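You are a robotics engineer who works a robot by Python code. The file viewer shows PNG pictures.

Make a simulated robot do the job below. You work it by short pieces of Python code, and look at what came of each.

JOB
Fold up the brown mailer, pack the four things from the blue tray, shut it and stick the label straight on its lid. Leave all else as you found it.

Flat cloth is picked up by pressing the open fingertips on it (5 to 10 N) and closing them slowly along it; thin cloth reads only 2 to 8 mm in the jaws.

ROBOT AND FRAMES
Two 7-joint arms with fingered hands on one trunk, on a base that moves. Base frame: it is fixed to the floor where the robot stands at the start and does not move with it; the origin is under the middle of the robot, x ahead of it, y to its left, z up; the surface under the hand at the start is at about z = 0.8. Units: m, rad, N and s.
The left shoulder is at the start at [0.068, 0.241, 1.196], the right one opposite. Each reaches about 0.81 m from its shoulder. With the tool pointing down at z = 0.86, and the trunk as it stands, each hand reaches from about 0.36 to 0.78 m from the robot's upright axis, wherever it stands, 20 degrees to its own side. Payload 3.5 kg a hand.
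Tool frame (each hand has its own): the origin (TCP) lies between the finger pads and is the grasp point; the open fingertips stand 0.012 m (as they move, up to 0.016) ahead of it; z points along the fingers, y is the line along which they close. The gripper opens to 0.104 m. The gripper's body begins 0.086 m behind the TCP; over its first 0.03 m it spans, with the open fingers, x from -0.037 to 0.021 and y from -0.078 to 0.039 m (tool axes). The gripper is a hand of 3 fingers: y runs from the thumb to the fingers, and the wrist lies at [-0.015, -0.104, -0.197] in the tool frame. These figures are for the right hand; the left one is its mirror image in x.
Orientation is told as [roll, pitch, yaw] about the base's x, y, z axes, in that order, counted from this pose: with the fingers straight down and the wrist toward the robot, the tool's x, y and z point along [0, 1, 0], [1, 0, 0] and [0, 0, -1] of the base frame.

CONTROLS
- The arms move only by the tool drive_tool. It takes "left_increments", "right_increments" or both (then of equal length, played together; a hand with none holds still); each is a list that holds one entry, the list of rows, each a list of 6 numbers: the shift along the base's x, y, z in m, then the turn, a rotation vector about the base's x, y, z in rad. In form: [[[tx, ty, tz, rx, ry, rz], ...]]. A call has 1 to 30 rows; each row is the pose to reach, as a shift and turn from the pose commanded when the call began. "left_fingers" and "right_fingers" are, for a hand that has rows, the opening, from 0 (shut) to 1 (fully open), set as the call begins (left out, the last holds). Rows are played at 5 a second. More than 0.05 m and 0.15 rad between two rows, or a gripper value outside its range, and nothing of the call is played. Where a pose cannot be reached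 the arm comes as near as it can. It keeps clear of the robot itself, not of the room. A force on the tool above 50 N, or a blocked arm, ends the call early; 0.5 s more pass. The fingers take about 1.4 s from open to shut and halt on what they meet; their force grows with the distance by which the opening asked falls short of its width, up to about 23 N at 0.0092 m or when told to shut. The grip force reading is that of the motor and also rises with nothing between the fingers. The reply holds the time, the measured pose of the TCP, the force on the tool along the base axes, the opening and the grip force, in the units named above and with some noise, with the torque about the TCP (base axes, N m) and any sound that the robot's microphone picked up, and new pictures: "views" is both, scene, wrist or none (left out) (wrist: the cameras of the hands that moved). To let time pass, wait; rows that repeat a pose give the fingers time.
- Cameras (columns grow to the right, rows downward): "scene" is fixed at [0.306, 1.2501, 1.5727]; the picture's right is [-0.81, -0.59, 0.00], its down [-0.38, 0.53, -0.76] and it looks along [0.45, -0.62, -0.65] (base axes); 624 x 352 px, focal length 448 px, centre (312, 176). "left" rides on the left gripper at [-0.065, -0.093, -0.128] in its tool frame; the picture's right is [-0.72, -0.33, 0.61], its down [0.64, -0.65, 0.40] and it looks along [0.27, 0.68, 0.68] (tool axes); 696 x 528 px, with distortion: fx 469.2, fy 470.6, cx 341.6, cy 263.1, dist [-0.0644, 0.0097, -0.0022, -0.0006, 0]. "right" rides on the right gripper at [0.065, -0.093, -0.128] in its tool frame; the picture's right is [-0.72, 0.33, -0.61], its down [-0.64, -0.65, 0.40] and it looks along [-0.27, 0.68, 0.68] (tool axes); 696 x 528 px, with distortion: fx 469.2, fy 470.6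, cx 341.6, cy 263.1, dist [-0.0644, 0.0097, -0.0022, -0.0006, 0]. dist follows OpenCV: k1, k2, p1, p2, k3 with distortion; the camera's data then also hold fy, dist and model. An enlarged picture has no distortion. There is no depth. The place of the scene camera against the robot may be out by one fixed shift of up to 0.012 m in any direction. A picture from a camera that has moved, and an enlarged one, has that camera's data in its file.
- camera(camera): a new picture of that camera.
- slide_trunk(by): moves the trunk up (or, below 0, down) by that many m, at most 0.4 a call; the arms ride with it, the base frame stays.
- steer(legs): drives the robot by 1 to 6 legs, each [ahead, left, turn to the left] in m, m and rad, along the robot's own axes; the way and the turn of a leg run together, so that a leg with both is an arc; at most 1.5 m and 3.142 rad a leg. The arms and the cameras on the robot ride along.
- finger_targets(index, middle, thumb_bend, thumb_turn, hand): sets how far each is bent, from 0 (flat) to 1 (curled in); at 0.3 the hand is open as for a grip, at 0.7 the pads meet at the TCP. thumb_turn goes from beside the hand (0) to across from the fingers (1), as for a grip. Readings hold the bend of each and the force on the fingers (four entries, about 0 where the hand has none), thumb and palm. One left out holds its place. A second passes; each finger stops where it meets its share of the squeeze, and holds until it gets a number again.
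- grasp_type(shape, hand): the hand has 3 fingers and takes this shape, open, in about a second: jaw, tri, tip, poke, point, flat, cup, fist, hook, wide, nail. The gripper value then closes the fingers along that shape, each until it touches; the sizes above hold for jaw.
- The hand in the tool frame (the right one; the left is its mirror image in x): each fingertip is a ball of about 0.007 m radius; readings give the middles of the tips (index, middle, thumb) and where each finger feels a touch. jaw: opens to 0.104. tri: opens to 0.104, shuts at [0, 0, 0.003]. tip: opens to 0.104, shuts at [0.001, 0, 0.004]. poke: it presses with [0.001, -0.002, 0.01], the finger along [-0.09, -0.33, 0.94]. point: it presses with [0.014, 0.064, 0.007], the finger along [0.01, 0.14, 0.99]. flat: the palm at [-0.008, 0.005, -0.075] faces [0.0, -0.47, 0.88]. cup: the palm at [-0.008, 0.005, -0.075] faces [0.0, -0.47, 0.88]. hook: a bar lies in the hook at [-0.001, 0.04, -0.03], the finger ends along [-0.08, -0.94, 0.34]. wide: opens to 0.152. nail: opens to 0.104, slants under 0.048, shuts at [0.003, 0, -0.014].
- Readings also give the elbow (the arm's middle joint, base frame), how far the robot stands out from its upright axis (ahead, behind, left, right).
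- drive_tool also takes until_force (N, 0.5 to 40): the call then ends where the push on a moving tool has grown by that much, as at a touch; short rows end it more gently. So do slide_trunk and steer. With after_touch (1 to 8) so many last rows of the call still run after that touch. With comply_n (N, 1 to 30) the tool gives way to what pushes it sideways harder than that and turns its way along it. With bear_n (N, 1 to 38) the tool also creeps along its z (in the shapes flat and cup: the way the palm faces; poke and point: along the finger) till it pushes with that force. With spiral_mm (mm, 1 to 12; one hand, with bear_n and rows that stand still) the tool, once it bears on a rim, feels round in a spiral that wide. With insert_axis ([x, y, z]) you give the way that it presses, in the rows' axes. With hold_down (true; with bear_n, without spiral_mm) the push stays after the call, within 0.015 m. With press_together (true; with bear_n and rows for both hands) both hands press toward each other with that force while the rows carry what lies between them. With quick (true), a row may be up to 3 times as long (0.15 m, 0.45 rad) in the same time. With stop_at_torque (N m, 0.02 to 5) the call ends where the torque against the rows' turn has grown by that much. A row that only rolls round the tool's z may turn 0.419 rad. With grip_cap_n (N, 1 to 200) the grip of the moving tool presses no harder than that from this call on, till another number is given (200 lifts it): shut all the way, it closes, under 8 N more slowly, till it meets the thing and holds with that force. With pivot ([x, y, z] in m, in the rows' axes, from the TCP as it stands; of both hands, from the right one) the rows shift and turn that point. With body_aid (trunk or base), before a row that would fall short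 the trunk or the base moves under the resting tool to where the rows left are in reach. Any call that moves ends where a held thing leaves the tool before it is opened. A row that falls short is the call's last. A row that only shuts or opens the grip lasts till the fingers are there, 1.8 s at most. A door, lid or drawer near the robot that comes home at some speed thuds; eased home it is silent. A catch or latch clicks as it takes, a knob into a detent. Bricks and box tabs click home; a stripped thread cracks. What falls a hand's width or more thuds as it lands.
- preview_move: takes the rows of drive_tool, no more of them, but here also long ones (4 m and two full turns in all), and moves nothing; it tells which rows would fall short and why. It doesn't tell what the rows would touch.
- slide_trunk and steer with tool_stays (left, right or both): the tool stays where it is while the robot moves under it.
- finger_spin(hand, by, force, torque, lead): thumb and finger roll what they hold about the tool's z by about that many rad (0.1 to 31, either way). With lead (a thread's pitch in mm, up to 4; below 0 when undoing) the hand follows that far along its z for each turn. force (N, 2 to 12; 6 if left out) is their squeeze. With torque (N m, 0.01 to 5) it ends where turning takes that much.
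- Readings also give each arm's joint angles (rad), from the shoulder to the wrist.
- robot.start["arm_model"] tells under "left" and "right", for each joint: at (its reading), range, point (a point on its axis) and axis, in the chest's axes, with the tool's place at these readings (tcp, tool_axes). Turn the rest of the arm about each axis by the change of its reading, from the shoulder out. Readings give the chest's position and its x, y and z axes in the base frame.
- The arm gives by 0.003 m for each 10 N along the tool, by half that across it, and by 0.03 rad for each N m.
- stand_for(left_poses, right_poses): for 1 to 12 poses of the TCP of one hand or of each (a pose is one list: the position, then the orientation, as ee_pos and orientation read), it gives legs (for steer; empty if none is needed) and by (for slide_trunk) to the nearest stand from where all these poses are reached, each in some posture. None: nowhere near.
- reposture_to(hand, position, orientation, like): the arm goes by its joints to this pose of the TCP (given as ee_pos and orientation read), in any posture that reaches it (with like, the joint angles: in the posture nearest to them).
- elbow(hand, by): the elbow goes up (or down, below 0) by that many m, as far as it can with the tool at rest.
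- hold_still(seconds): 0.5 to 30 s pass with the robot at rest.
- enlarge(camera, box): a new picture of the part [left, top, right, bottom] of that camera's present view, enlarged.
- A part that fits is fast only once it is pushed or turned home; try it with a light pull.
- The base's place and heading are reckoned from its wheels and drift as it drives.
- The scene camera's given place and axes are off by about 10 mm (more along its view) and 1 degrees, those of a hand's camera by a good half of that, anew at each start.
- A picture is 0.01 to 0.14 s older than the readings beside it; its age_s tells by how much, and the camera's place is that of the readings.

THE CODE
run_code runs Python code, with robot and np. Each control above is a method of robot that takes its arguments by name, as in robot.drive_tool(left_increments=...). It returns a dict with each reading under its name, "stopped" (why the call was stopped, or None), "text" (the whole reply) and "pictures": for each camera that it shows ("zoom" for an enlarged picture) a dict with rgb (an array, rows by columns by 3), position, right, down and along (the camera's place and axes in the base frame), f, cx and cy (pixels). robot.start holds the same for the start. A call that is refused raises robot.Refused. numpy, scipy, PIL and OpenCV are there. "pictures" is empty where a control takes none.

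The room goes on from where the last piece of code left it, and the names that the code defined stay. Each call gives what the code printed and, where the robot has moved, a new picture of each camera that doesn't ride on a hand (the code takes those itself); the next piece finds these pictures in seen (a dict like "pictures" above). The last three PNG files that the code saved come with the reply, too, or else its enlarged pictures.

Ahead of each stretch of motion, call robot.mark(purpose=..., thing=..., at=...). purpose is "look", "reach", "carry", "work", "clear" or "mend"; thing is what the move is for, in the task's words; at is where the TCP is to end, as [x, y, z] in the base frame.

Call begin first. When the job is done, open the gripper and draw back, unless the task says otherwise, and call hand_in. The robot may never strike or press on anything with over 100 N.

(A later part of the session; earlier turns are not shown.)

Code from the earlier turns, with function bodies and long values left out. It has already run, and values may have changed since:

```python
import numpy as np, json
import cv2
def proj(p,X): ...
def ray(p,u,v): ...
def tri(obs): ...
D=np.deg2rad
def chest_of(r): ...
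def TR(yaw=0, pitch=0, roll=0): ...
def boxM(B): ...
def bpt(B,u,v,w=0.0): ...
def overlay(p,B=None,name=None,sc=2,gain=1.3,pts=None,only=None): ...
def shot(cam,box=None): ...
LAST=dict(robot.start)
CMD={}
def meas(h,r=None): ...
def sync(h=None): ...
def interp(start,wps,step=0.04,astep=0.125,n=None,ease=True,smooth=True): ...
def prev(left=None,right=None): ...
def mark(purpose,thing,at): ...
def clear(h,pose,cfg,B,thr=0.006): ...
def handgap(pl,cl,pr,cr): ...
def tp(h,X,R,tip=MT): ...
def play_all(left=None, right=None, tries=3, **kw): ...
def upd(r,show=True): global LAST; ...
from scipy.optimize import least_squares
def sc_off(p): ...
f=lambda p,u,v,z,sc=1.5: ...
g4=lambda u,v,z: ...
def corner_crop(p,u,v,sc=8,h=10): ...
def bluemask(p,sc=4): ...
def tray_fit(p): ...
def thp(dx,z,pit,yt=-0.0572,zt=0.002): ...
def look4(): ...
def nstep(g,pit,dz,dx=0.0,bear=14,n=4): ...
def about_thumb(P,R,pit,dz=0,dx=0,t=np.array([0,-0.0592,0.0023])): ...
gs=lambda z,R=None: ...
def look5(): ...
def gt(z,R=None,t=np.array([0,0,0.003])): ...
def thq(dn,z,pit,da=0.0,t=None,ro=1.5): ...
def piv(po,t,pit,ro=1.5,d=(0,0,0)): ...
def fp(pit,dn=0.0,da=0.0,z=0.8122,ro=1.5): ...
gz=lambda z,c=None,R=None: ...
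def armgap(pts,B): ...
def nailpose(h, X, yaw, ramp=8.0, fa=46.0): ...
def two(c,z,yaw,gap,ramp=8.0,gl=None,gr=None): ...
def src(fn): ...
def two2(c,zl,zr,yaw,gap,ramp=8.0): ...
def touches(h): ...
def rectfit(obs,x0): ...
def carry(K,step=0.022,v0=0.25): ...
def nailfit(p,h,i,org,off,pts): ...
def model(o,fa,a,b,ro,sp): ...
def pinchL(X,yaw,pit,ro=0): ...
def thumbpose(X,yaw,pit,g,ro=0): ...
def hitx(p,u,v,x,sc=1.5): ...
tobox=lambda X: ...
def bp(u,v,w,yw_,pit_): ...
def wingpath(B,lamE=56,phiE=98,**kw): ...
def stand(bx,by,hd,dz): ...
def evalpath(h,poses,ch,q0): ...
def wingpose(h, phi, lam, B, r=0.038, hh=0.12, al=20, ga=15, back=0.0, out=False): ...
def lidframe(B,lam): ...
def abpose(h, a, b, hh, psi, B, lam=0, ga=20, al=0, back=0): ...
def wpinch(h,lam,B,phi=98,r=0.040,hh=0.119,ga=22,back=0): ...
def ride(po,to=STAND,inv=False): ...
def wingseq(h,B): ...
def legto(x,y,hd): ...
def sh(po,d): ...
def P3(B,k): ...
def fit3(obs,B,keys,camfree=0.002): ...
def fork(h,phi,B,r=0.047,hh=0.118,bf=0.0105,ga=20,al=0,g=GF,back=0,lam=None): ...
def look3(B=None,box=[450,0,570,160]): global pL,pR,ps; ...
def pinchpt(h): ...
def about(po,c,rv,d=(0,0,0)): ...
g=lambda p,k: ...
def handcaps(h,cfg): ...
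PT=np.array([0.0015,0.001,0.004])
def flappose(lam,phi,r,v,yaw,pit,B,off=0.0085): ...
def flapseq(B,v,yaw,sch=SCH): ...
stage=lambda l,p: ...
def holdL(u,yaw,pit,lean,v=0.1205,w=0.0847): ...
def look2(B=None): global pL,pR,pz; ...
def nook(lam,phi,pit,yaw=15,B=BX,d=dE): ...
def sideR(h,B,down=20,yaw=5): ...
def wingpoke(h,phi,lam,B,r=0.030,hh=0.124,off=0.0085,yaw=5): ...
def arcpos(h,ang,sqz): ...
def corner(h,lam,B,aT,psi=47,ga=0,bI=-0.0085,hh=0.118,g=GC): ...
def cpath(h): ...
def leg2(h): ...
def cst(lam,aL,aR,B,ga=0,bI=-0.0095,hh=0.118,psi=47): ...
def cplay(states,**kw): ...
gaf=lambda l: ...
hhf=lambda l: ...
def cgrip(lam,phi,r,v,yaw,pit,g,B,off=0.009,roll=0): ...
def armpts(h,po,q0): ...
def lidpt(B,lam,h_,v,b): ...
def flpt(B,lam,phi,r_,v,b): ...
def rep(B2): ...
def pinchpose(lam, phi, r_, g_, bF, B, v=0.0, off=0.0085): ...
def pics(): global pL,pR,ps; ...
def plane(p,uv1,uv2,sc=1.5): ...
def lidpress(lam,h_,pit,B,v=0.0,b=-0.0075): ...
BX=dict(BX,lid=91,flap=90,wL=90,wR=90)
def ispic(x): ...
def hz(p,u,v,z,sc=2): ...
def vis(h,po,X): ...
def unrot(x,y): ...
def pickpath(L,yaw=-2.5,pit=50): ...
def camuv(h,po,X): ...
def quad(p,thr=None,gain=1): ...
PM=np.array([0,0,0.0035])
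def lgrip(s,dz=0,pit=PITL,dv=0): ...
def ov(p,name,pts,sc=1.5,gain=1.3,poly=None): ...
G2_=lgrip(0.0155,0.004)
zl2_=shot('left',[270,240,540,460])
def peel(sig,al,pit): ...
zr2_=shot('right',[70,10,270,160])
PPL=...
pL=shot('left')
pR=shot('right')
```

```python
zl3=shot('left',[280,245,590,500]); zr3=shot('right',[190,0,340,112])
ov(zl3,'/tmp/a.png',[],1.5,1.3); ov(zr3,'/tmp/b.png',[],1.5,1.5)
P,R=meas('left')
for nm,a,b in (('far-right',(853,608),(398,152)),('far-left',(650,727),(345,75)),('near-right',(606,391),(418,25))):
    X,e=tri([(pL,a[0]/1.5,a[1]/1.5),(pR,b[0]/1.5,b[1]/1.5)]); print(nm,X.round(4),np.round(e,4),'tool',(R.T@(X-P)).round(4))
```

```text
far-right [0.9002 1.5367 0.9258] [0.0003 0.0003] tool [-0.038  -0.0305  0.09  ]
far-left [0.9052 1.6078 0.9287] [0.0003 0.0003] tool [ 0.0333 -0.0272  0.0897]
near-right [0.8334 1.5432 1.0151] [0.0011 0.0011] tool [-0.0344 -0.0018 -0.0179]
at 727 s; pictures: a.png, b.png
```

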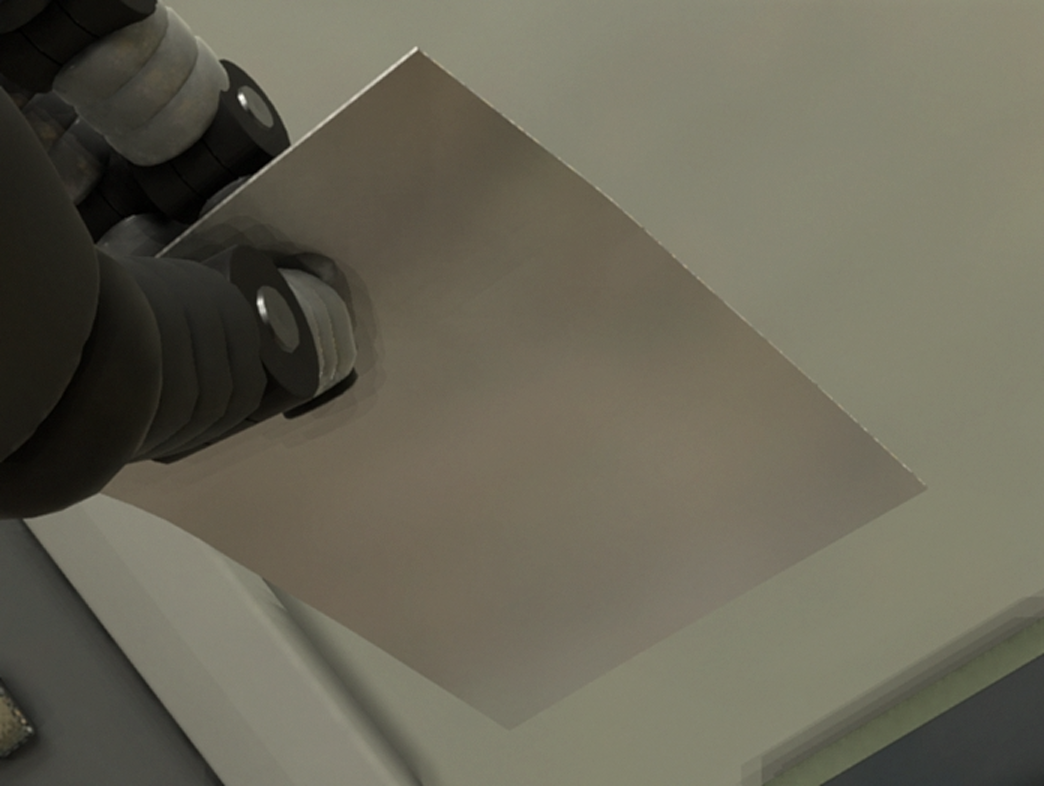

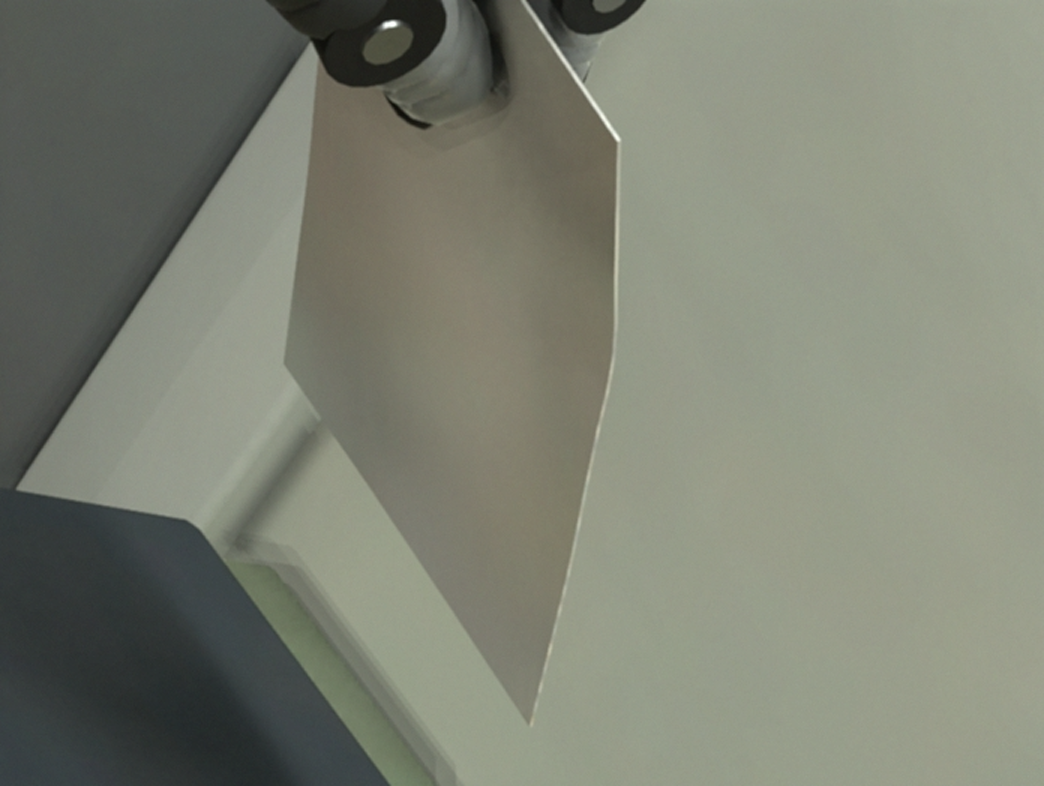

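```python
src_=np.float32([(548,663),(757,503),(681,359),(461,513)]); dst=np.float32([(-0.0815,0.1247),(-0.0815,-0.1247),(0.0815,-0.1247),(0.0815,0.1247)])
Hm=cv2.getPerspectiveTransform(src_,dst); print('label on the board (u,v):',cv2.perspectiveTransform(np.float32([[(570,466),(637,421),(692,523),(629,572)]]),Hm).round(3).tolist())
VL=-0.018
def lplace(u,hgt,pit,B,v=None,dyaw=0):
    R=TR(B['yaw']+dyaw,pit,0); return (bpt(B,u,VL if v is None else v,0.0765+hgt)-R@PM,R)
def rpoke(u,v,hgt,B,yaw=45,pit=18): return tp('right',bpt(B,u,v,0.0765+0.007+hgt),TR(B['yaw']+yaw,pit,0),PT)
Lp=[lplace(-0.02,0.15,60,BX),lplace(-0.007,0.11,62,BX),lplace(-0.007,0.07,62,BX),lplace(-0.022,0.045,62,BX),lplace(-0.0325,0.025,62,BX),lplace(-0.07,0.045,62,BX),lplace(-0.115,0.03,62,BX),lplace(-0.11,-0.02,62,BX),lplace(-0.095,-0.025,62,BX)]
Rp=[rpoke(0.0,-0.15,0.12,BX),rpoke(0.03,-0.07,0.06,BX),rpoke(0.048,VL,0.02,BX),rpoke(0.048,VL,0,BX),rpoke(0.0,VL,0,BX),rpoke(-0.05,VL,0,BX)]
print('gaps',handgap(Lp[4],0,Rp[3],'poke'),handgap(Lp[4],0,rpoke(0.02,VL,0,BX),'poke'),handgap(Lp[-1],0,Rp[-1],'poke'),handgap(Lp[0],0,Rp[0],'poke'))
print([clear('left',p,0.0,BX,0.012) for p in Lp])
for bx,by,hd in ((-0.10,-0.08,3),(-0.05,-0.08,3),(-0.05,-0.08,12),(-0.05,-0.12,8),(0.0,-0.10,8),(-0.06,-0.04,0),(-0.06,-0.10,-3)):
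    chs=stand(bx,by,hd,0)
    print(bx,by,hd,'\n  L',evalpath('left',Lp,chs,LAST['left_joint angles']),'\n  R',evalpath('right',Rp,chs,LAST['right_joint angles']))
print(LAST['left_joint angles'])
```

```text
label on the board (u,v): [[[0.05900000035762787, 0.01899999938905239], [0.05700000002980232, -0.057999998331069946], [-0.05700000002980232, -0.05700000002980232], [-0.05900000035762787, 0.01899999938905239]]]
gaps (np.float64(0.009), 'palm', 'cam') (np.float64(0.01), 'index2', 'thumb1') (np.float64(0.023), 'index0', 'thumb1') (np.float64(0.102), 'index2', 'index0')
[[], [], [], [], ['F/thumb1+ 11', 'lid/thumb1- 11'], [], [], [], ['F/middle2- -1', 'lid/middle2+ 10', 'flap/middle2- 6']]
-0.1 -0.08 3 
  L ('err 0.000 m 0.47 dq 0.21 d 0.45-0.50', array([ 1.29,  0.23, -1.61,  1.61, -0.53, -1.54,  1.69]), array([ 0.69,  0.11, -1.42,  1.29, -1.19, -1.38,  1.86])) 
  R ('err 0.003 m 0.20 dq 0.73 d 0.49-0.58', array([ 1.25,  0.43, -0.8 ,  1.16,  1.36, -1.  , -0.49]), array([ 1.06,  0.31, -1.06,  1.32,  1.01, -0.7 , -0.11]))
-0.05 -0.08 3 
  L ('err 0.000 m 0.38 dq 0.20 d 0.43-0.47', array([ 1.16,  0.27, -1.53,  1.8 , -0.66, -1.63,  1.55]), array([ 0.53,  0.16, -1.34,  1.45, -1.34, -1.39,  1.77])) 
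  R ('err 0.000 m 0.53 dq 0.34 d 0.45-0.54', array([ 1.15,  0.55, -0.8 ,  1.48,  1.28, -1.  , -0.28]), array([ 0.94,  0.37, -1.02,  1.58,  0.81, -0.79,  0.07]))
-0.05 -0.08 12 
  L ('err 0.000 m 0.42 dq 0.21 d 0.45-0.50', array([ 1.22,  0.08, -1.61,  1.64, -0.6 , -1.54,  1.62]), array([ 0.62,  0.03, -1.48,  1.31, -1.28, -1.35,  1.82])) 
  R ('err 0.000 m 0.75 dq 0.27 d 0.41-0.50', array([ 1.01,  0.81, -0.69,  1.68,  1.28, -0.98, -0.18]), array([ 0.8 ,  0.56, -0.87,  1.77,  0.73, -0.83,  0.16]))
-0.05 -0.12 8 
  L ('err 0.000 m 0.45 dq 0.20 d 0.42-0.47', array([ 1.22,  0.29, -1.6 ,  1.81, -0.61, -1.56,  1.62]), array([ 0.59,  0.21, -1.42,  1.48, -1.28, -1.36,  1.81])) 
  R ('err 0.000 m 0.57 dq 0.32 d 0.44-0.53', array([ 1.11,  0.6 , -0.79,  1.58,  1.18, -0.99, -0.14]), array([ 0.91,  0.37, -0.99,  1.61,  0.69, -0.82,  0.18]))
0.0 -0.1 8 
  L ('err 0.000 m 0.38 dq 0.20 d 0.40-0.45', array([ 1.04,  0.26, -1.5 ,  1.94, -0.76, -1.62,  1.44]), array([ 0.42,  0.19, -1.36,  1.57, -1.43, -1.36,  1.73])) 
  R ('err 0.000 m 0.65 dq 0.25 d 0.39-0.48', array([ 1.  ,  0.74, -0.74,  1.84,  1.15, -1.01, -0.01]), array([ 0.78,  0.46, -0.95,  1.86,  0.58, -0.9 ,  0.27]))
-0.06 -0.04 0 
  L ('err 0.000 m 0.35 dq 0.20 d 0.44-0.49', array([ 1.15,  0.19, -1.52,  1.71, -0.66, -1.66,  1.54]), array([ 0.54,  0.06, -1.32,  1.35, -1.34, -1.42,  1.77])) 
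  R ('err 0.000 m 0.50 dq 0.38 d 0.46-0.55', array([ 1.19,  0.52, -0.8 ,  1.35,  1.38, -1.02, -0.44]), array([ 0.97,  0.39, -1.02,  1.52,  0.96, -0.76, -0.08]))
-0.06 -0.1 -3 
  L ('err 0.000 m 0.35 dq 0.20 d 0.40-0.45', array([ 1.13,  0.45, -1.49,  1.92, -0.66, -1.66,  1.55]), array([ 0.47,  0.29, -1.24,  1.56, -1.34, -1.4 ,  1.76])) 
  R ('err 0.000 m 0.16 dq 0.65 d 0.49-0.58', array([ 1.25,  0.32, -0.88,  1.25,  1.29, -0.98, -0.37]), array([ 1.12,  0.2 , -1.24,  1.35,  0.93, -0.66,  0.06]))
[1.592, 0.588, -1.934, 1.457, -0.347, -0.958, 2.087]
at 727 s; pictures: none, as the robot has not moved
```

```python
VL=-0.019
for yw,pt in ((62,18),(72,18),(72,26)):
    Rp=[rpoke(0.0,-0.15,0.12,BX,55,15),rpoke(0.03,-0.07,0.06,BX,yw,pt),rpoke(0.048,VL,0.02,BX,yw,pt),rpoke(0.048,VL,0,BX,yw,pt),rpoke(0.0,VL,0,BX,yw,pt),rpoke(-0.05,VL,0,BX,yw,pt)]
    print(yw,pt,'gaps',handgap(Lp[4],0,Rp[3],'poke'),handgap(Lp[4],0,rpoke(0.025,VL,0,BX,yw,pt),'poke'),handgap(Lp[-1],0,Rp[-1],'poke'),clear('right',Rp[3],'poke',BX,0.015))
    for bx,by,hd in ((-0.02,-0.10,10),(0.01,-0.10,12),(-0.02,-0.08,16)):
        chs=stand(bx,by,hd,0)
        print('  ',bx,by,hd,'L',evalpath('left',Lp,chs,LAST['left_joint angles'])[0],'R',evalpath('right',Rp,chs,LAST['right_joint angles']))
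```

```text
62 18 gaps (np.float64(0.045), 'index2', 'thumb1') (np.float64(0.025), 'index2', 'thumb1') (np.float64(0.031), 'index1', 'thumb1') ['lid/index2- 0']
   -0.02 -0.1 10 L err 0.000 m 0.41 dq 0.20 d 0.42-0.47 R ('err 0.000 m 0.68 dq 0.31 d 0.43-0.53', array([ 1.08,  0.72, -0.75,  1.64,  1.39, -1.08, -0.33]), array([ 0.88,  0.51, -0.93,  1.66,  1.13, -0.81, -0.3 ]))
   0.01 -0.1 12 L err 0.000 m 0.40 dq 0.20 d 0.41-0.46 R ('err 0.000 m 0.69 dq 0.26 d 0.40-0.49', array([ 1.  ,  0.84, -0.7 ,  1.83,  1.36, -1.06, -0.21]), array([ 0.8 ,  0.59, -0.91,  1.83,  1.02, -0.82, -0.16]))
   -0.02 -0.08 16 L err 0.000 m 0.40 dq 0.21 d 0.44-0.49 R ('err 0.000 m 0.71 dq 0.27 d 0.40-0.50', array([ 0.94,  0.94, -0.62,  1.76,  1.46, -1.05, -0.32]), array([ 0.75,  0.7 , -0.81,  1.81,  1.13, -0.8 , -0.26]))
72 18 gaps (np.float64(0.052), 'index2', 'thumb1') (np.float64(0.03), 'index2', 'thumb1') (np.float64(0.034), 'middle2', 'index2') ['lid/index2- 0']
   -0.02 -0.1 10 L err 0.000 m 0.41 dq 0.20 d 0.42-0.47 R ('err 0.000 m 0.61 dq 0.54 d 0.46-0.55', array([ 1.08,  0.72, -0.75,  1.64,  1.39, -1.08, -0.33]), array([ 0.92,  0.48, -0.91,  1.53,  1.38, -0.89, -0.63]))
   0.01 -0.1 12 L err 0.000 m 0.40 dq 0.20 d 0.41-0.46 R ('err 0.000 m 0.69 dq 0.51 d 0.42-0.51', array([ 1.  ,  0.84, -0.7 ,  1.83,  1.36, -1.06, -0.21]), array([ 0.85,  0.57, -0.91,  1.71,  1.3 , -0.86, -0.49]))
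   -0.02 -0.08 16 L err 0.000 m 0.40 dq 0.21 d 0.44-0.49 R ('err 0.000 m 0.75 dq 0.49 d 0.43-0.52', array([ 0.94,  0.94, -0.62,  1.76,  1.46, -1.05, -0.32]), array([ 0.79,  0.67, -0.8 ,  1.69,  1.39, -0.88, -0.59]))
72 26 gaps (np.float64(0.052), 'index2', 'thumb1') (np.float64(0.031), 'index2', 'thumb2') (np.float64(0.034), 'index1', 'thumb1') ['lid/index2- 0']
   -0.02 -0.1 10 L err 0.000 m 0.41 dq 0.20 d 0.42-0.47 R ('err 0.000 m 0.62 dq 0.67 d 0.46-0.55', array([ 1.08,  0.72, -0.75,  1.64,  1.39, -1.08, -0.33]), array([ 0.81,  0.48, -0.81,  1.53,  1.5 , -0.82, -0.8 ]))
   0.01 -0.1 12 L err 0.000 m 0.40 dq 0.20 d 0.41-0.46 R ('err 0.000 m 0.69 dq 0.65 d 0.42-0.51', array([ 1.  ,  0.84, -0.7 ,  1.83,  1.36, -1.06, -0.21]), array([ 0.74,  0.58, -0.82,  1.71,  1.42, -0.76, -0.67]))
   -0.02 -0.08 16 L err 0.000 m 0.40 dq 0.21 d 0.44-0.49 R ('err 0.000 m 0.75 dq 0.63 d 0.43-0.52', array([ 0.94,  0.94, -0.62,  1.76,  1.46, -1.05, -0.32]), array([ 0.68,  0.66, -0.7 ,  1.67,  1.53, -0.79, -0.78]))
at 727 s; pictures: none, as the robot has not moved
```

```python
ST3=(-0.01,-0.06,12.0); RYW,RPT=62,18
L0_=lplace(-0.02,0.15,60,BX); R0_=rpoke(0.0,-0.17,0.12,BX,55,15)
al=ride(L0_,ST3,inv=True); ar=ride(R0_,ST3,inv=True); print(al[0],ar[0],handgap(al,0,ar,0.68),handgap(al,0,ar,'poke'))
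LP=interp(CMD['left'],[(np.array([0.73,1.56,1.04]),TR(-3,56,0)),al],step=0.04); RP=interp(CMD['right'],[ar],n=len(LP))
ch=chest_of(LAST); print(len(LP),evalpath('left',LP,ch,LAST['left_joint angles']),evalpath('right',RP,ch,LAST['right_joint angles']))
print(min(handgap(a,0,b,0.68)[0] for a,b in zip(LP,RP)))
tipT=np.array([0,-0.030,0.09]); print([np.round(p[0]+p[1]@tipT,2).tolist() for p in LP])
prev(left=LP,right=RP); print(legto(*ST3))
```

```text
[0.646  1.3133 1.0292] [0.6543 1.1583 1.0081] (np.float64(0.103), 'index2', 'index2') (np.float64(0.119), 'index2', 'index0')
12 ('err 0.000 m 0.37 dq 0.20 d 0.33-0.42', array([ 1.42,  0.68, -1.67,  1.59, -0.41, -0.98,  1.89]), array([ 0.92,  0.03, -1.38,  1.74, -0.87, -1.46,  1.35])) ('err 0.000 m 0.29 dq 0.14 d 0.32-0.42', array([ 1.06,  0.67, -0.88,  2.22,  0.66, -1.41,  0.75]), array([ 1.06,  0.99, -0.79,  1.71,  1.61, -0.98, -0.43]))
0.103
[[0.88, 1.57, 0.93], [0.84, 1.57, 0.95], [0.81, 1.56, 0.96], [0.79, 1.56, 0.96], [0.77, 1.55, 0.97], [0.76, 1.53, 0.97], [0.74, 1.5, 0.97], [0.73, 1.47, 0.97], [0.72, 1.43, 0.96], [0.71, 1.38, 0.96], [0.71, 1.34, 0.96], [0.71, 1.31, 0.96]]
every row is in reach
left fingertips at the last pose, as now bent (base frame): [[0.652, 1.306, 1.032], [0.654, 1.323, 1.033], [0.646, 1.313, 1.024]]
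right fingertips at the last pose, as now bent (base frame): [[0.677, 1.194, 1.016], [0.69, 1.183, 1.016], [0.627, 1.127, 0.995]]
[-0.2459328815917613, -1.4692667920658709, 0.25443951023931954]
at 727 s; pictures: scene
```

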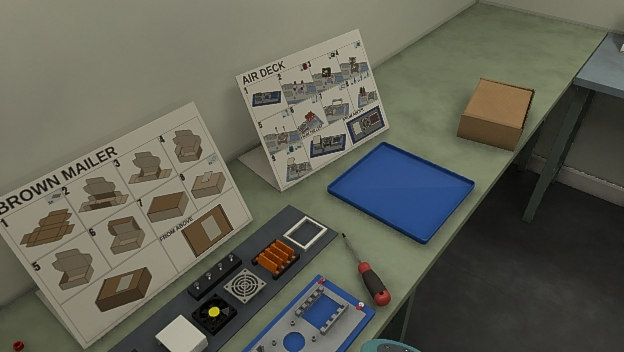

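```python
mark('carry','label, to the lid of the brown mailer',lplace(-0.0325,0.025,62,BX)[0])
r=play_all(left=LP,right=RP)
if not r['stopped']:
    upd(robot.grasp_type(shape='poke',hand='right'),False)
    r=upd(robot.steer(legs=[legto(*ST3)])); sync(); print(LAST['robot x, y, heading'])
pL=shot('left'); pR=shot('right'); ps=shot('scene',[445,30,605,170])
overlay(pL,BX,'/tmp/a.png',1.5,1.3,None,['lid','tL','tR','F']); overlay(pR,BX,'/tmp/b.png',1.5,1.3,None,['lid','tL','tR','F']); overlay(sc_off(ps),BX,'/tmp/c.png',1.5,1.3,None,['lid','tL','tR','F'])
```

```text
t 730.4 stopped: None []
  extra: ['left_touch: [[-0.0052, 0.0, 0.0027], [0.0113, 0.0009, 0.0035], [-0.0005, 0.0, 0.0031]]']
  left [0.6464, 1.3106, 1.0279] [  0.4 -59.8  -5.9] F [0.1, 0.4, 0.3] T [-0.01, 0.04, 0.01] w 0.0007 g 6.6 ff [3.0, 1.4, 0.0, 0.0, 4.9, 0.1]
  right [0.6544, 1.1571, 1.0079] [  0.2 -15.1  49.6] F [0.4, -0.5, -0.2] T [0.0, -0.01, 0.01] w 0.0703 g 0.1 ff [0.0, 0.1, 0.1, 0.0, 0.0, 0.0]
t 739.5 stopped: None []
  extra: ['left_touch: [[-0.0057, 0.001, 0.003], [0.0115, 0.0014, 0.003], [0.0002, -0.0005, 0.0034]]']
  left [0.5192, -0.0459, 1.0296] [  0.3 -59.8   8.9] F [0.6, 0.1, 0.3] T [0.02, -0.01, -0.02] w 0.0002 g 6.8 ff [3.4, 1.8, 0.1, 0.0, 5.1, 0.1]
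  right [0.5657, -0.1933, 1.0099] [  0.2 -15.   64.3] F [-0.2, 1.1, 0.0] T [-0.04, -0.04, -0.02] w 0.0 g 0.2 ff [0.0, 0.0, 0.1, 0.0, 0.2, 0.0]
[-0.0253, -0.0817, 0.211]
at 739 s; pictures: scene, a.png, b.png, c.png
```

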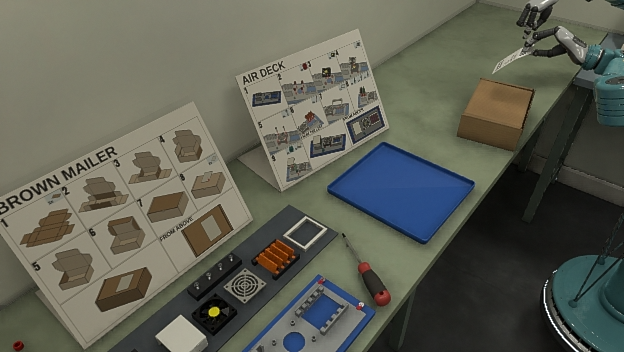

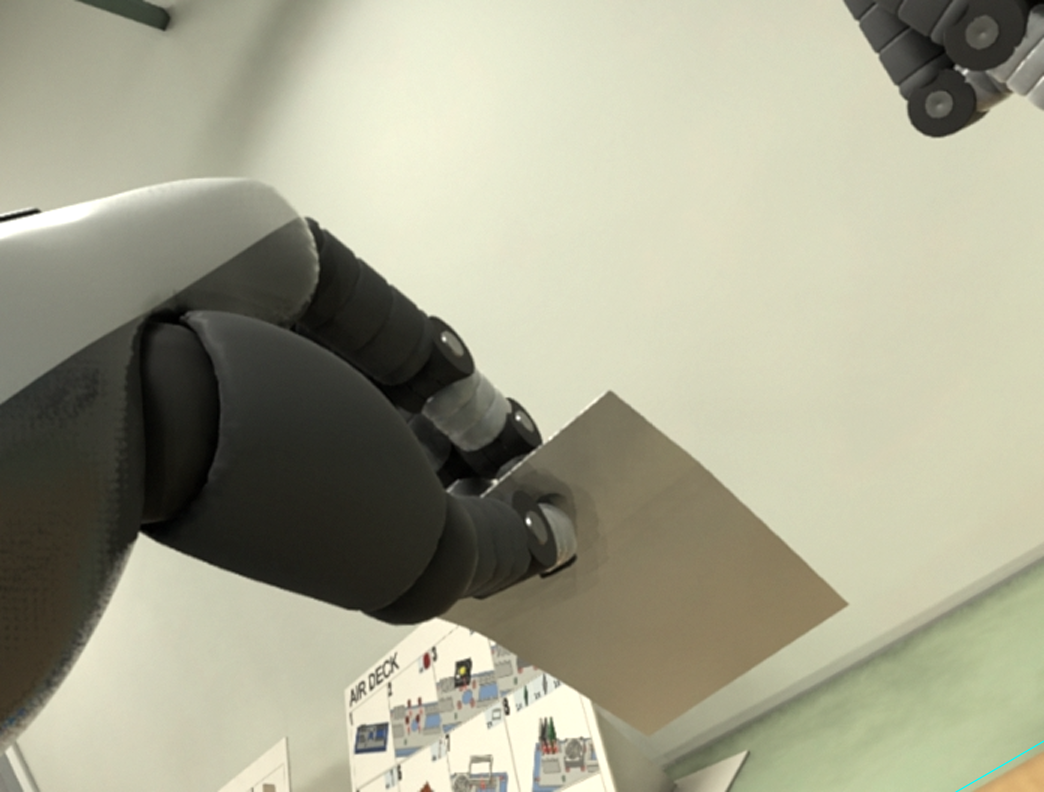

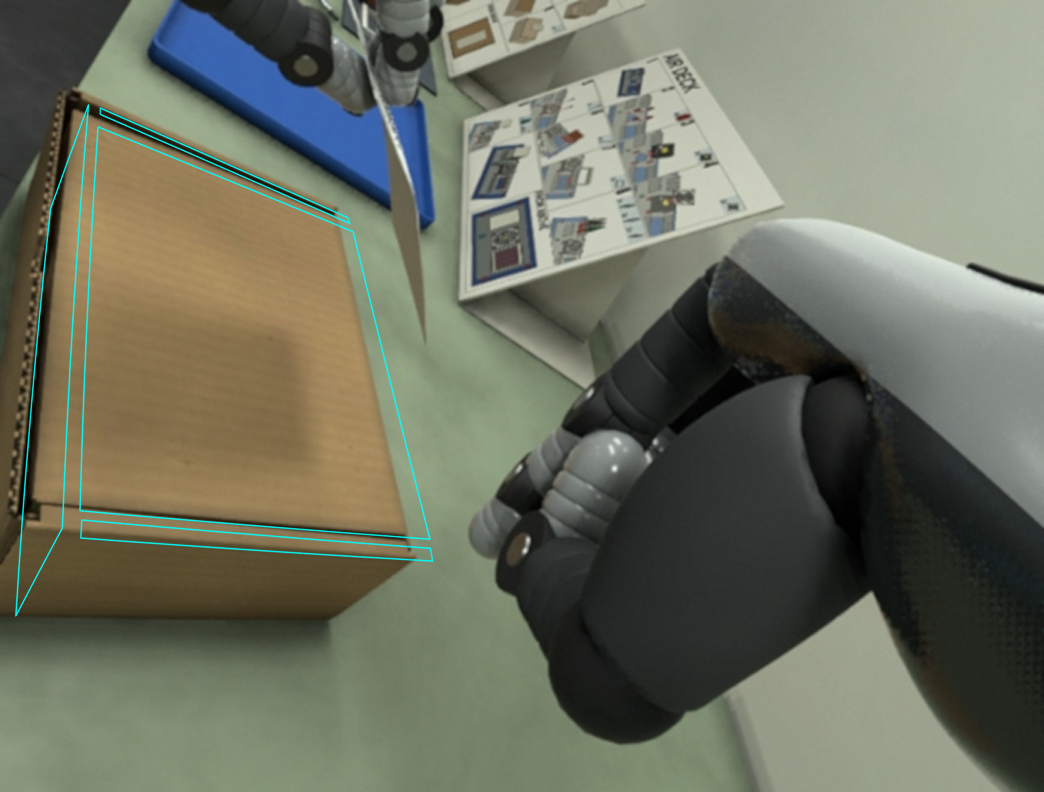

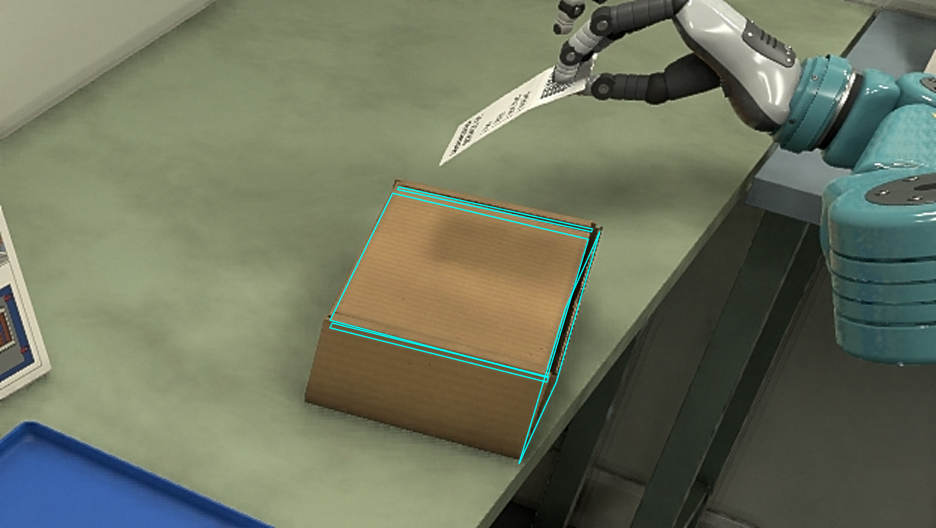

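```python
zA=shot('right',[0,40,300,265]); zB=shot('right',[0,230,300,455]); zS=shot('scene',[450,40,554,140])
ov(zA,'/tmp/a.png',[],1.5,1.5); ov(zB,'/tmp/b.png',[],1.5,1.5); ov(zS,'/tmp/c.png',[],2,1.3)
```

```text
at 739 s; pictures: a.png, b.png, c.png
```

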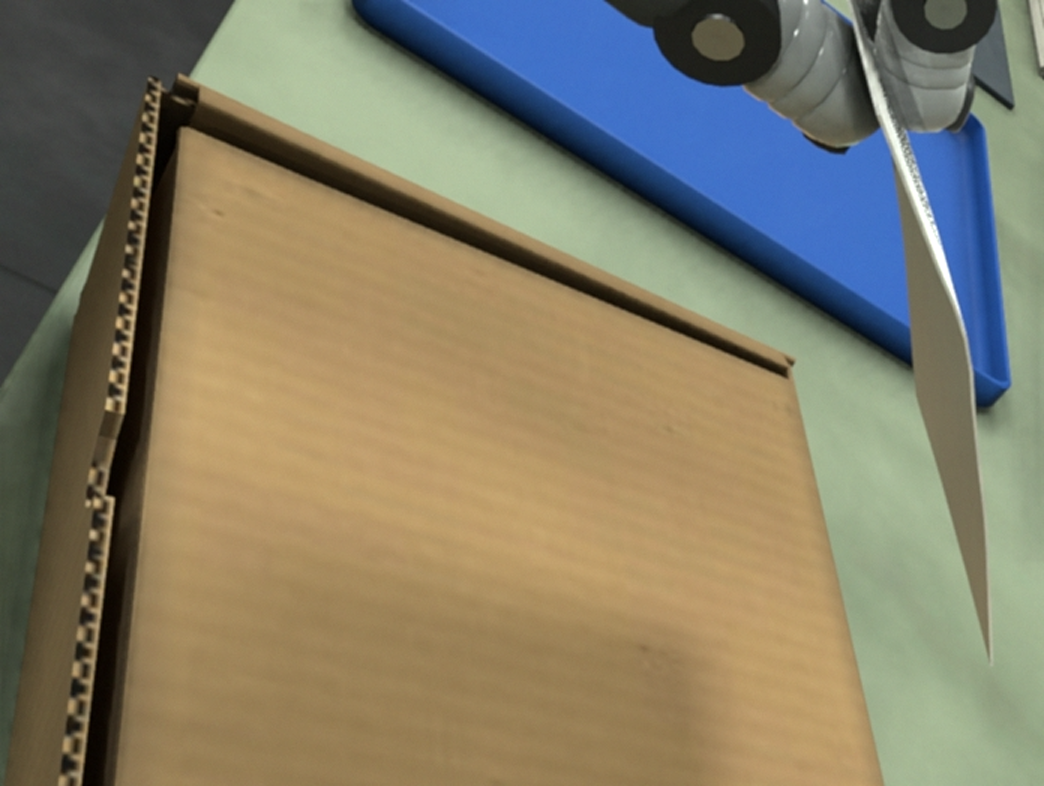

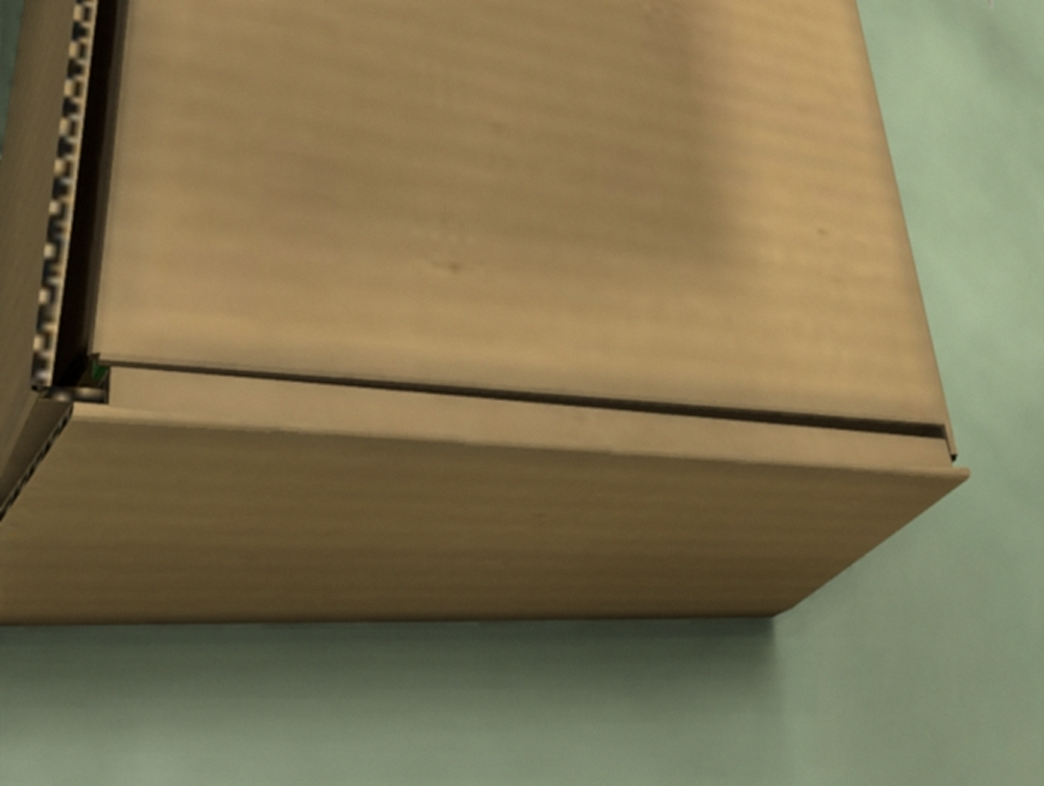

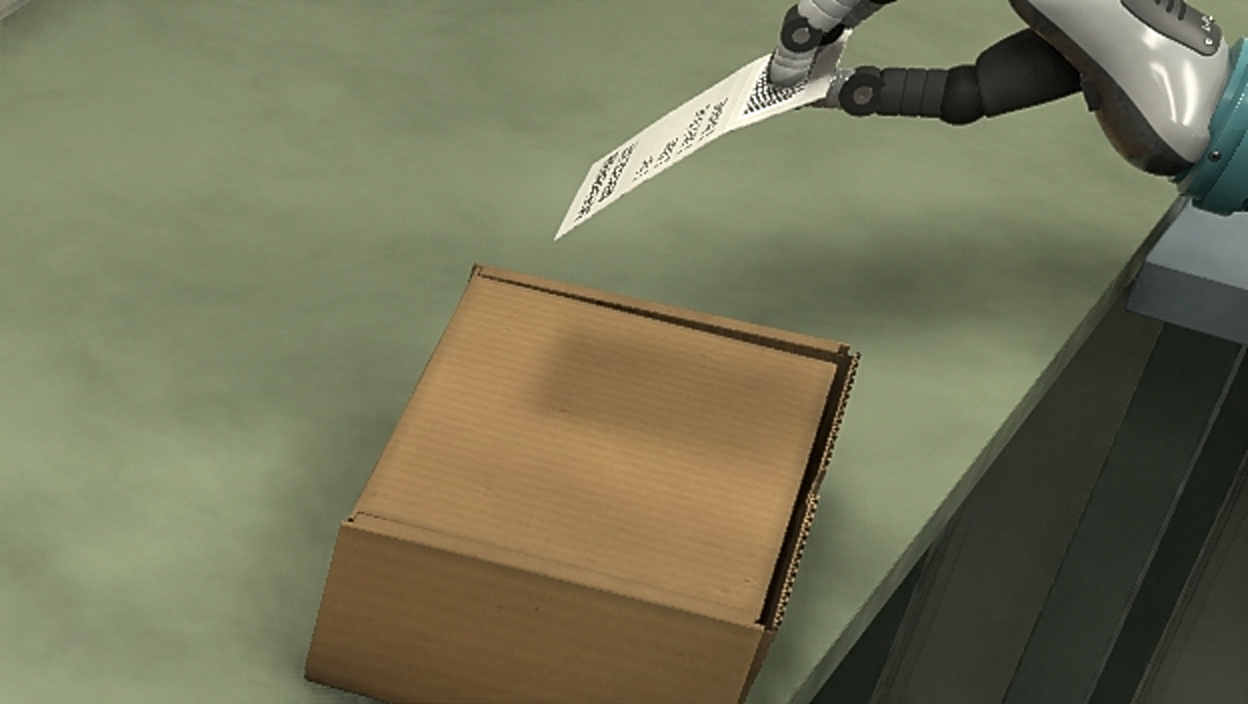

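```python
kFL,kBL,kFR,kBR=('lid',0.157,0.1115,-0.0015),('lid',0.0,0.1115,-0.0015),('lid',0.157,-0.1115,-0.0015),('lid',0.0,-0.1115,-0.0015)
oA=[(kFL,(181,126)),(kBL,(789,375)),(('F',0.0753,-0.1208,0),(155,78))]
oB=[(kFR,(94,353)),(kBR,(948,424)),(('box',0.081,-0.1247,0.0),(780,615)),(('F',0.0753,0.1208,0),(40,387)),(('box',0.081,-0.1247,0.0765),(970,473))]
def fitone(obs,B,keys):
    B=dict(B); scl=np.array([0.001 if k in ('x','y','z') else 1.0 for k in keys]); x0=np.array([B[k] for k in keys],float)
    def fn(x):
        Bx=dict(B); Bx.update(zip(keys,x0+x*scl)); o=[]
        for p,s_,d in obs:
            for k,uv in d:
                q,z=proj(p,P3(Bx,k)); o+=list((q-((np.array(uv)+0.5)/s_-0.5))*z/p['f']*1000)
        return np.r_[o,0.01*x]
    so=least_squares(fn,np.zeros(len(keys))); B.update(zip(keys,map(float,x0+so.x*scl)))
    print({k:round(B[k],4) for k in keys},'res',np.round(np.linalg.norm(so.fun[:-len(keys)].reshape(-1,2),axis=1),1)); return B
BR=fitone([(zA,1.5,oA),(zB,1.5,oB)],BX,['x','y','yaw','lid','F'])
BRz=fitone([(zA,1.5,oA),(zB,1.5,oB)],BX,['x','y','z','yaw','lid','F'])
oS=[(kBR,(477,276)),(kFR,(836,363)),(kFL,(757,620)),(kBL,(355,513)),(('box',0.081,0.1247,0.0),(305,678))]
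BS=fitone([(sc_off(zS),2,oS)],BR,['x','y','yaw'])
P,R=meas('left'); FE={}
for nm,a,b in (('far-right',(849,603),(991,663)),('far-left',(650,733),(916,397))):
    X,e=tri([(pL,a[0]/1.5,a[1]/1.5),(zA,b[0]/1.5,b[1]/1.5)]); FE[nm]=X; print(nm,X.round(4),np.round(e,4),'tool',(R.T@(X-P)).round(4))
d=FE['far-left']-FE['far-right']; print('edge len',np.linalg.norm(d),'yaw',np.degrees(np.arctan2(d[1],d[0]))-90,'dz',d[2])
zs_=sc_off(zS)
for zz_ in (FE['far-left'][2]-0.003,FE['far-left'][2]+0.003):
    q=[zs_['position']+ray(zs_,u/2,v/2)*(zz_-zs_['position'][2])/ray(zs_,u/2,v/2)[2] for u,v in ((555,240),(594,163))]; d=q[0]-q[1]; print('scene',np.round(q,4).tolist(),np.linalg.norm(d).round(4),np.degrees(np.arctan2(d[1],d[0]))-90)
# the lid's back edge seen by the left camera
for u,v in ((1044,757),(985,792)): 
    d=ray(pL,u/1.5,v/1.5); X=pL['position']+d*(0.878-pL['position'][2])/d[2]; print((np.linalg.inv(boxM(BR))@np.r_[X,1]).round(4))
```

```text
{'x': 0.5375, 'y': -0.0073, 'yaw': 8.7164, 'lid': 91.7141, 'F': 87.6007} res [1.  2.5 0.7 0.7 2.2 1.4 0.9 0.5]
{'x': 0.5373, 'y': -0.0077, 'z': 0.8016, 'yaw': 8.6931, 'lid': 91.8052, 'F': 87.7271} res [1.2 2.4 0.7 0.6 2.3 1.3 0.9 0.3]
{'x': 0.5532, 'y': -0.0157, 'yaw': 8.6649} res [1.2 1.2 0.1 1.7 0.9]
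far-right [ 0.5872 -0.0725  0.9586] [0.0004 0.0004] tool [-0.0372 -0.0297  0.09  ]
far-left [ 0.5759 -0.0009  0.9591] [0.0001 0.0001] tool [ 0.0352 -0.0293  0.0901]
edge len 0.07244734248208166 yaw 8.937468548249015 dz 0.0005370630688705802
scene [[0.5944, -0.0088, 0.9561], [0.6055, -0.0869, 0.9561]] 0.0789 8.068426224640902
scene [[0.5916, 0.0035, 0.9621], [0.6026, -0.0739, 0.9621]] 0.0781 8.068426224640945
[ 0.0799 -0.0843  0.077   1.    ]
[ 0.0792 -0.0632  0.077   1.    ]
at 739 s; pictures: none, as the robot has not moved
```

```python
BX=dict(BR); Mb=boxM(BX); Mi=np.linalg.inv(Mb); U,V,W=Mb[:3,0],Mb[:3,1],Mb[:3,2]
wl=lambda u: 0.077-(0.08-u)*np.sin(D(BX['lid']-90))
RL=TR(BX['yaw'],61,0); FET=np.array([-0.001,-0.030,0.090])
touch0=(bpt(BX,0.058,VL,wl(0.058))-RL@FET,RL)
print('pinch at first touch',(Mi@np.r_[touch0[0]+RL@PM,1]).round(4))
def rpk(u,v,hgt,yaw=RYW,pit=RPT): return tp('right',bpt(BX,u,v,wl(u)+0.007+hgt),TR(BX['yaw']+yaw,pit,0),PT)
hov=sh(touch0,[0,0,0.006]); rh=rpk(0.05,-0.095,0.05)
LP=interp(CMD['left'],[hov],step=0.018); RP=interp(CMD['right'],[rh],n=len(LP))
print(len(LP),min(handgap(a,0,b,'poke')[0] for a,b in zip(LP,RP))); prev(left=LP,right=RP)
r=play_all(left=LP,right=RP)
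pL=shot('left'); pR=shot('right'); zS=shot('scene',[450,50,554,150])
tg=[bpt(BX,u,VL+dv,wl(u)) for u in (0.058,-0.058) for dv in (-0.037,0.037)]
ov(pL,'/tmp/a.png',tg,1.5,1.3); ov(pR,'/tmp/b.png',tg,1.5,1.4); ov(sc_off(zS),'/tmp/c.png',[bpt(BS,u,VL+dv,wl(u)) for u in (0.058,-0.058) for dv in (-0.037,0.037)],2,1.3)
```

```text
pinch at first touch [-0.0031 -0.018   0.1445  1.    ]
5 0.065
every row is in reach
left fingertips at the last pose, as now bent (base frame): [[0.541, -0.031, 0.956], [0.538, -0.014, 0.956], [0.534, -0.026, 0.946]]
right fingertips at the last pose, as now bent (base frame): [[0.6, -0.095, 0.934], [0.604, -0.116, 0.98], [0.591, -0.108, 0.975]]
t 740.8 stopped: None []
  extra: ['left_touch: [[-0.0064, -0.0005, 0.0027], [0.0112, 0.0014, 0.0029], [-0.0012, 0.0005, 0.0024]]']
  left [0.5361, -0.0263, 0.9516] [  0.4 -61.1   8.3] F [-0.7, 0.0, 0.3] T [0.03, -0.02, 0.03] w 0.0002 g 7.0 ff [3.6, 1.6, 0.1, 0.0, 5.0, 0.0]
  right [0.6018, -0.0957, 0.9365] [  0.  -17.9  70.8] F [0.1, -0.1, -0.2] T [0.04, 0.0, 0.0] w 0.0 g 0.0 ff [0.1, 0.0, 0.0, 0.0, 0.1, 0.0]
at 741 s; pictures: scene, a.png, b.png, c.png
```

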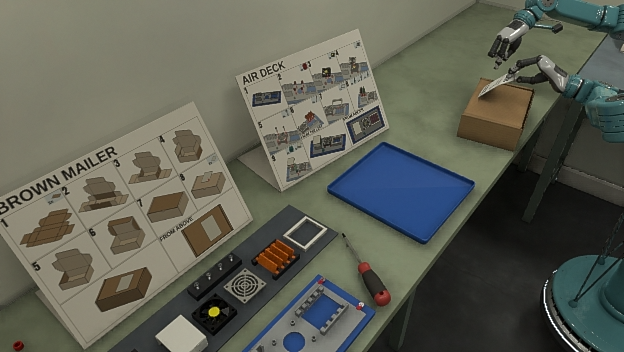

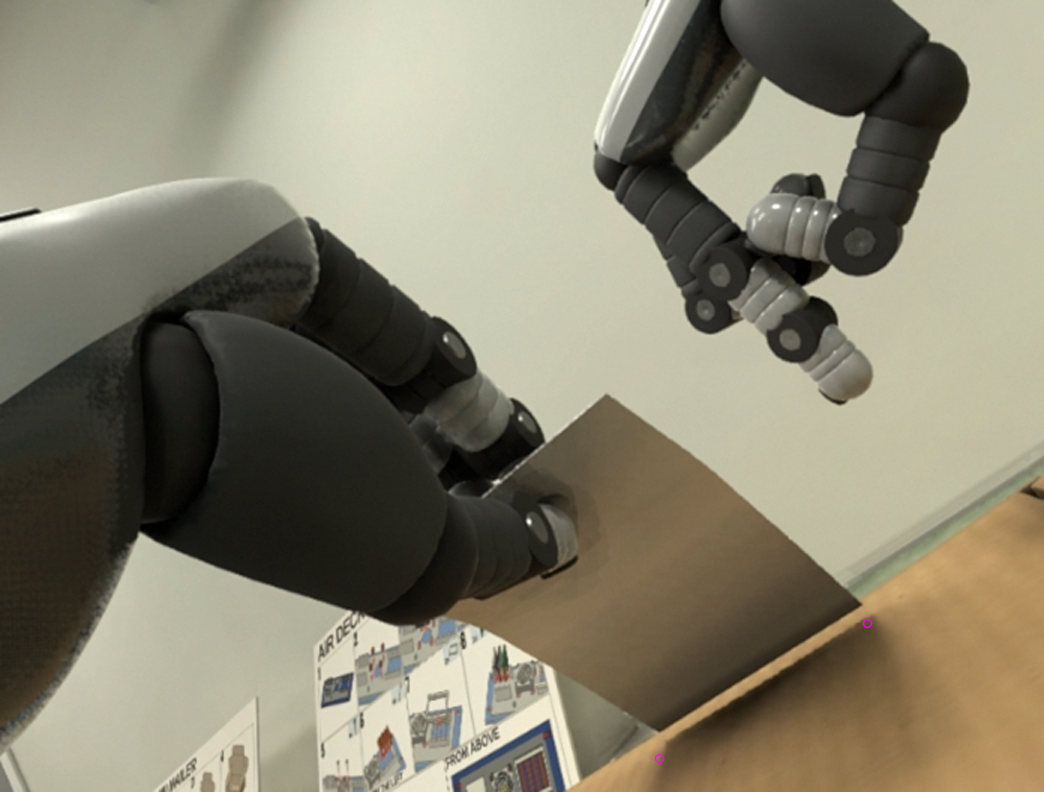

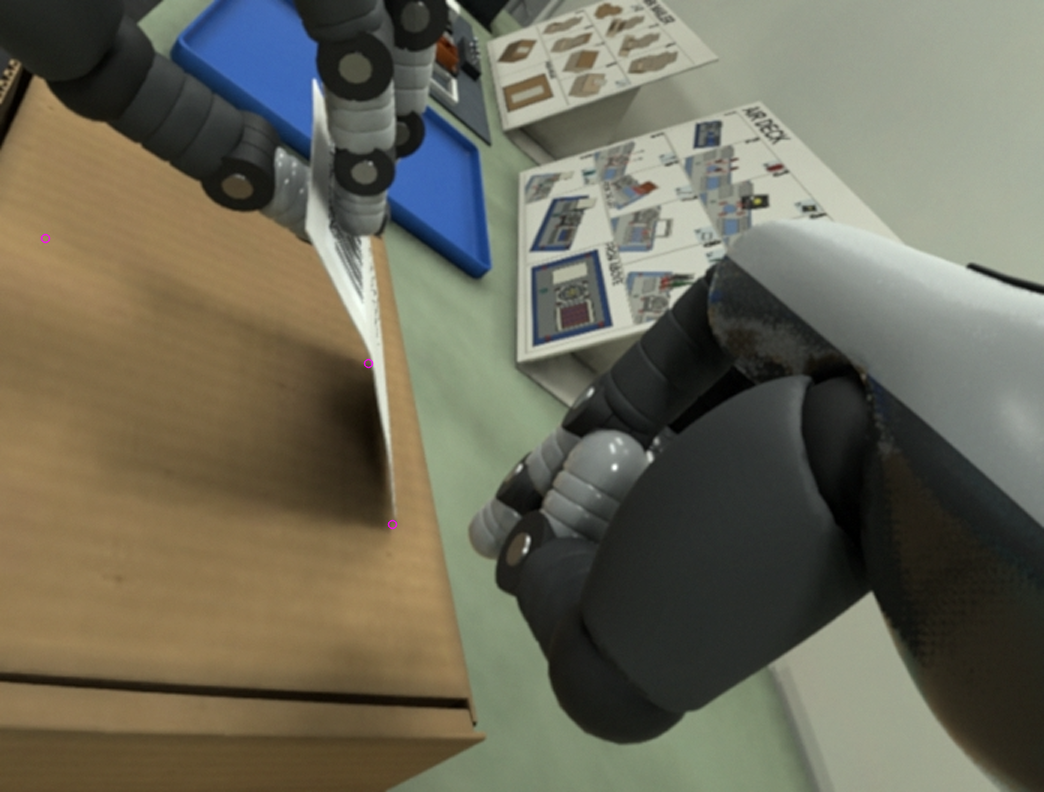

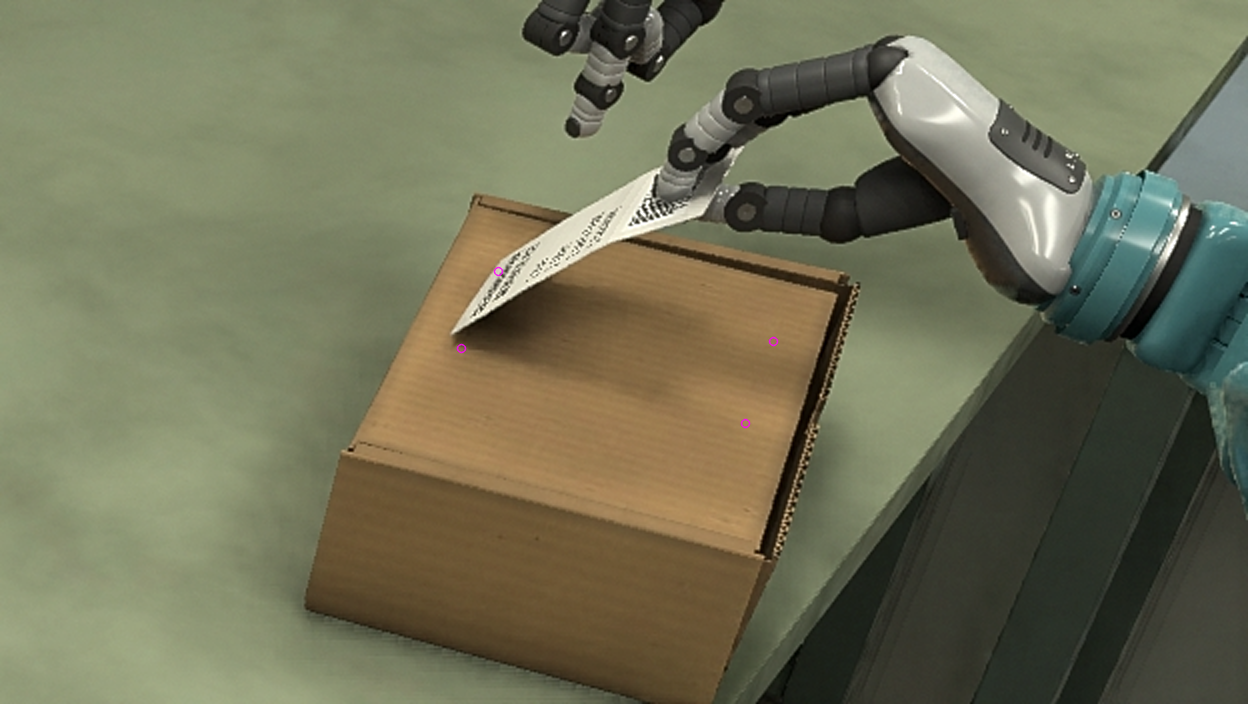

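```python
zL=shot('left',[400,330,660,528]); zR=shot('right',[170,190,350,400]); zS=shot('scene',[470,60,530,120])
ov(zL,'/tmp/a.png',tg,1.5,1.3); ov(zR,'/tmp/b.png',tg,1.5,1.4); ov(sc_off(zS),'/tmp/c.png',[bpt(BS,u,VL+dv,wl(u)) for u in (0.058,-0.058) for dv in (-0.037,0.037)],2,1.3)
```

```text
at 741 s; pictures: a.png, b.png, c.png
```

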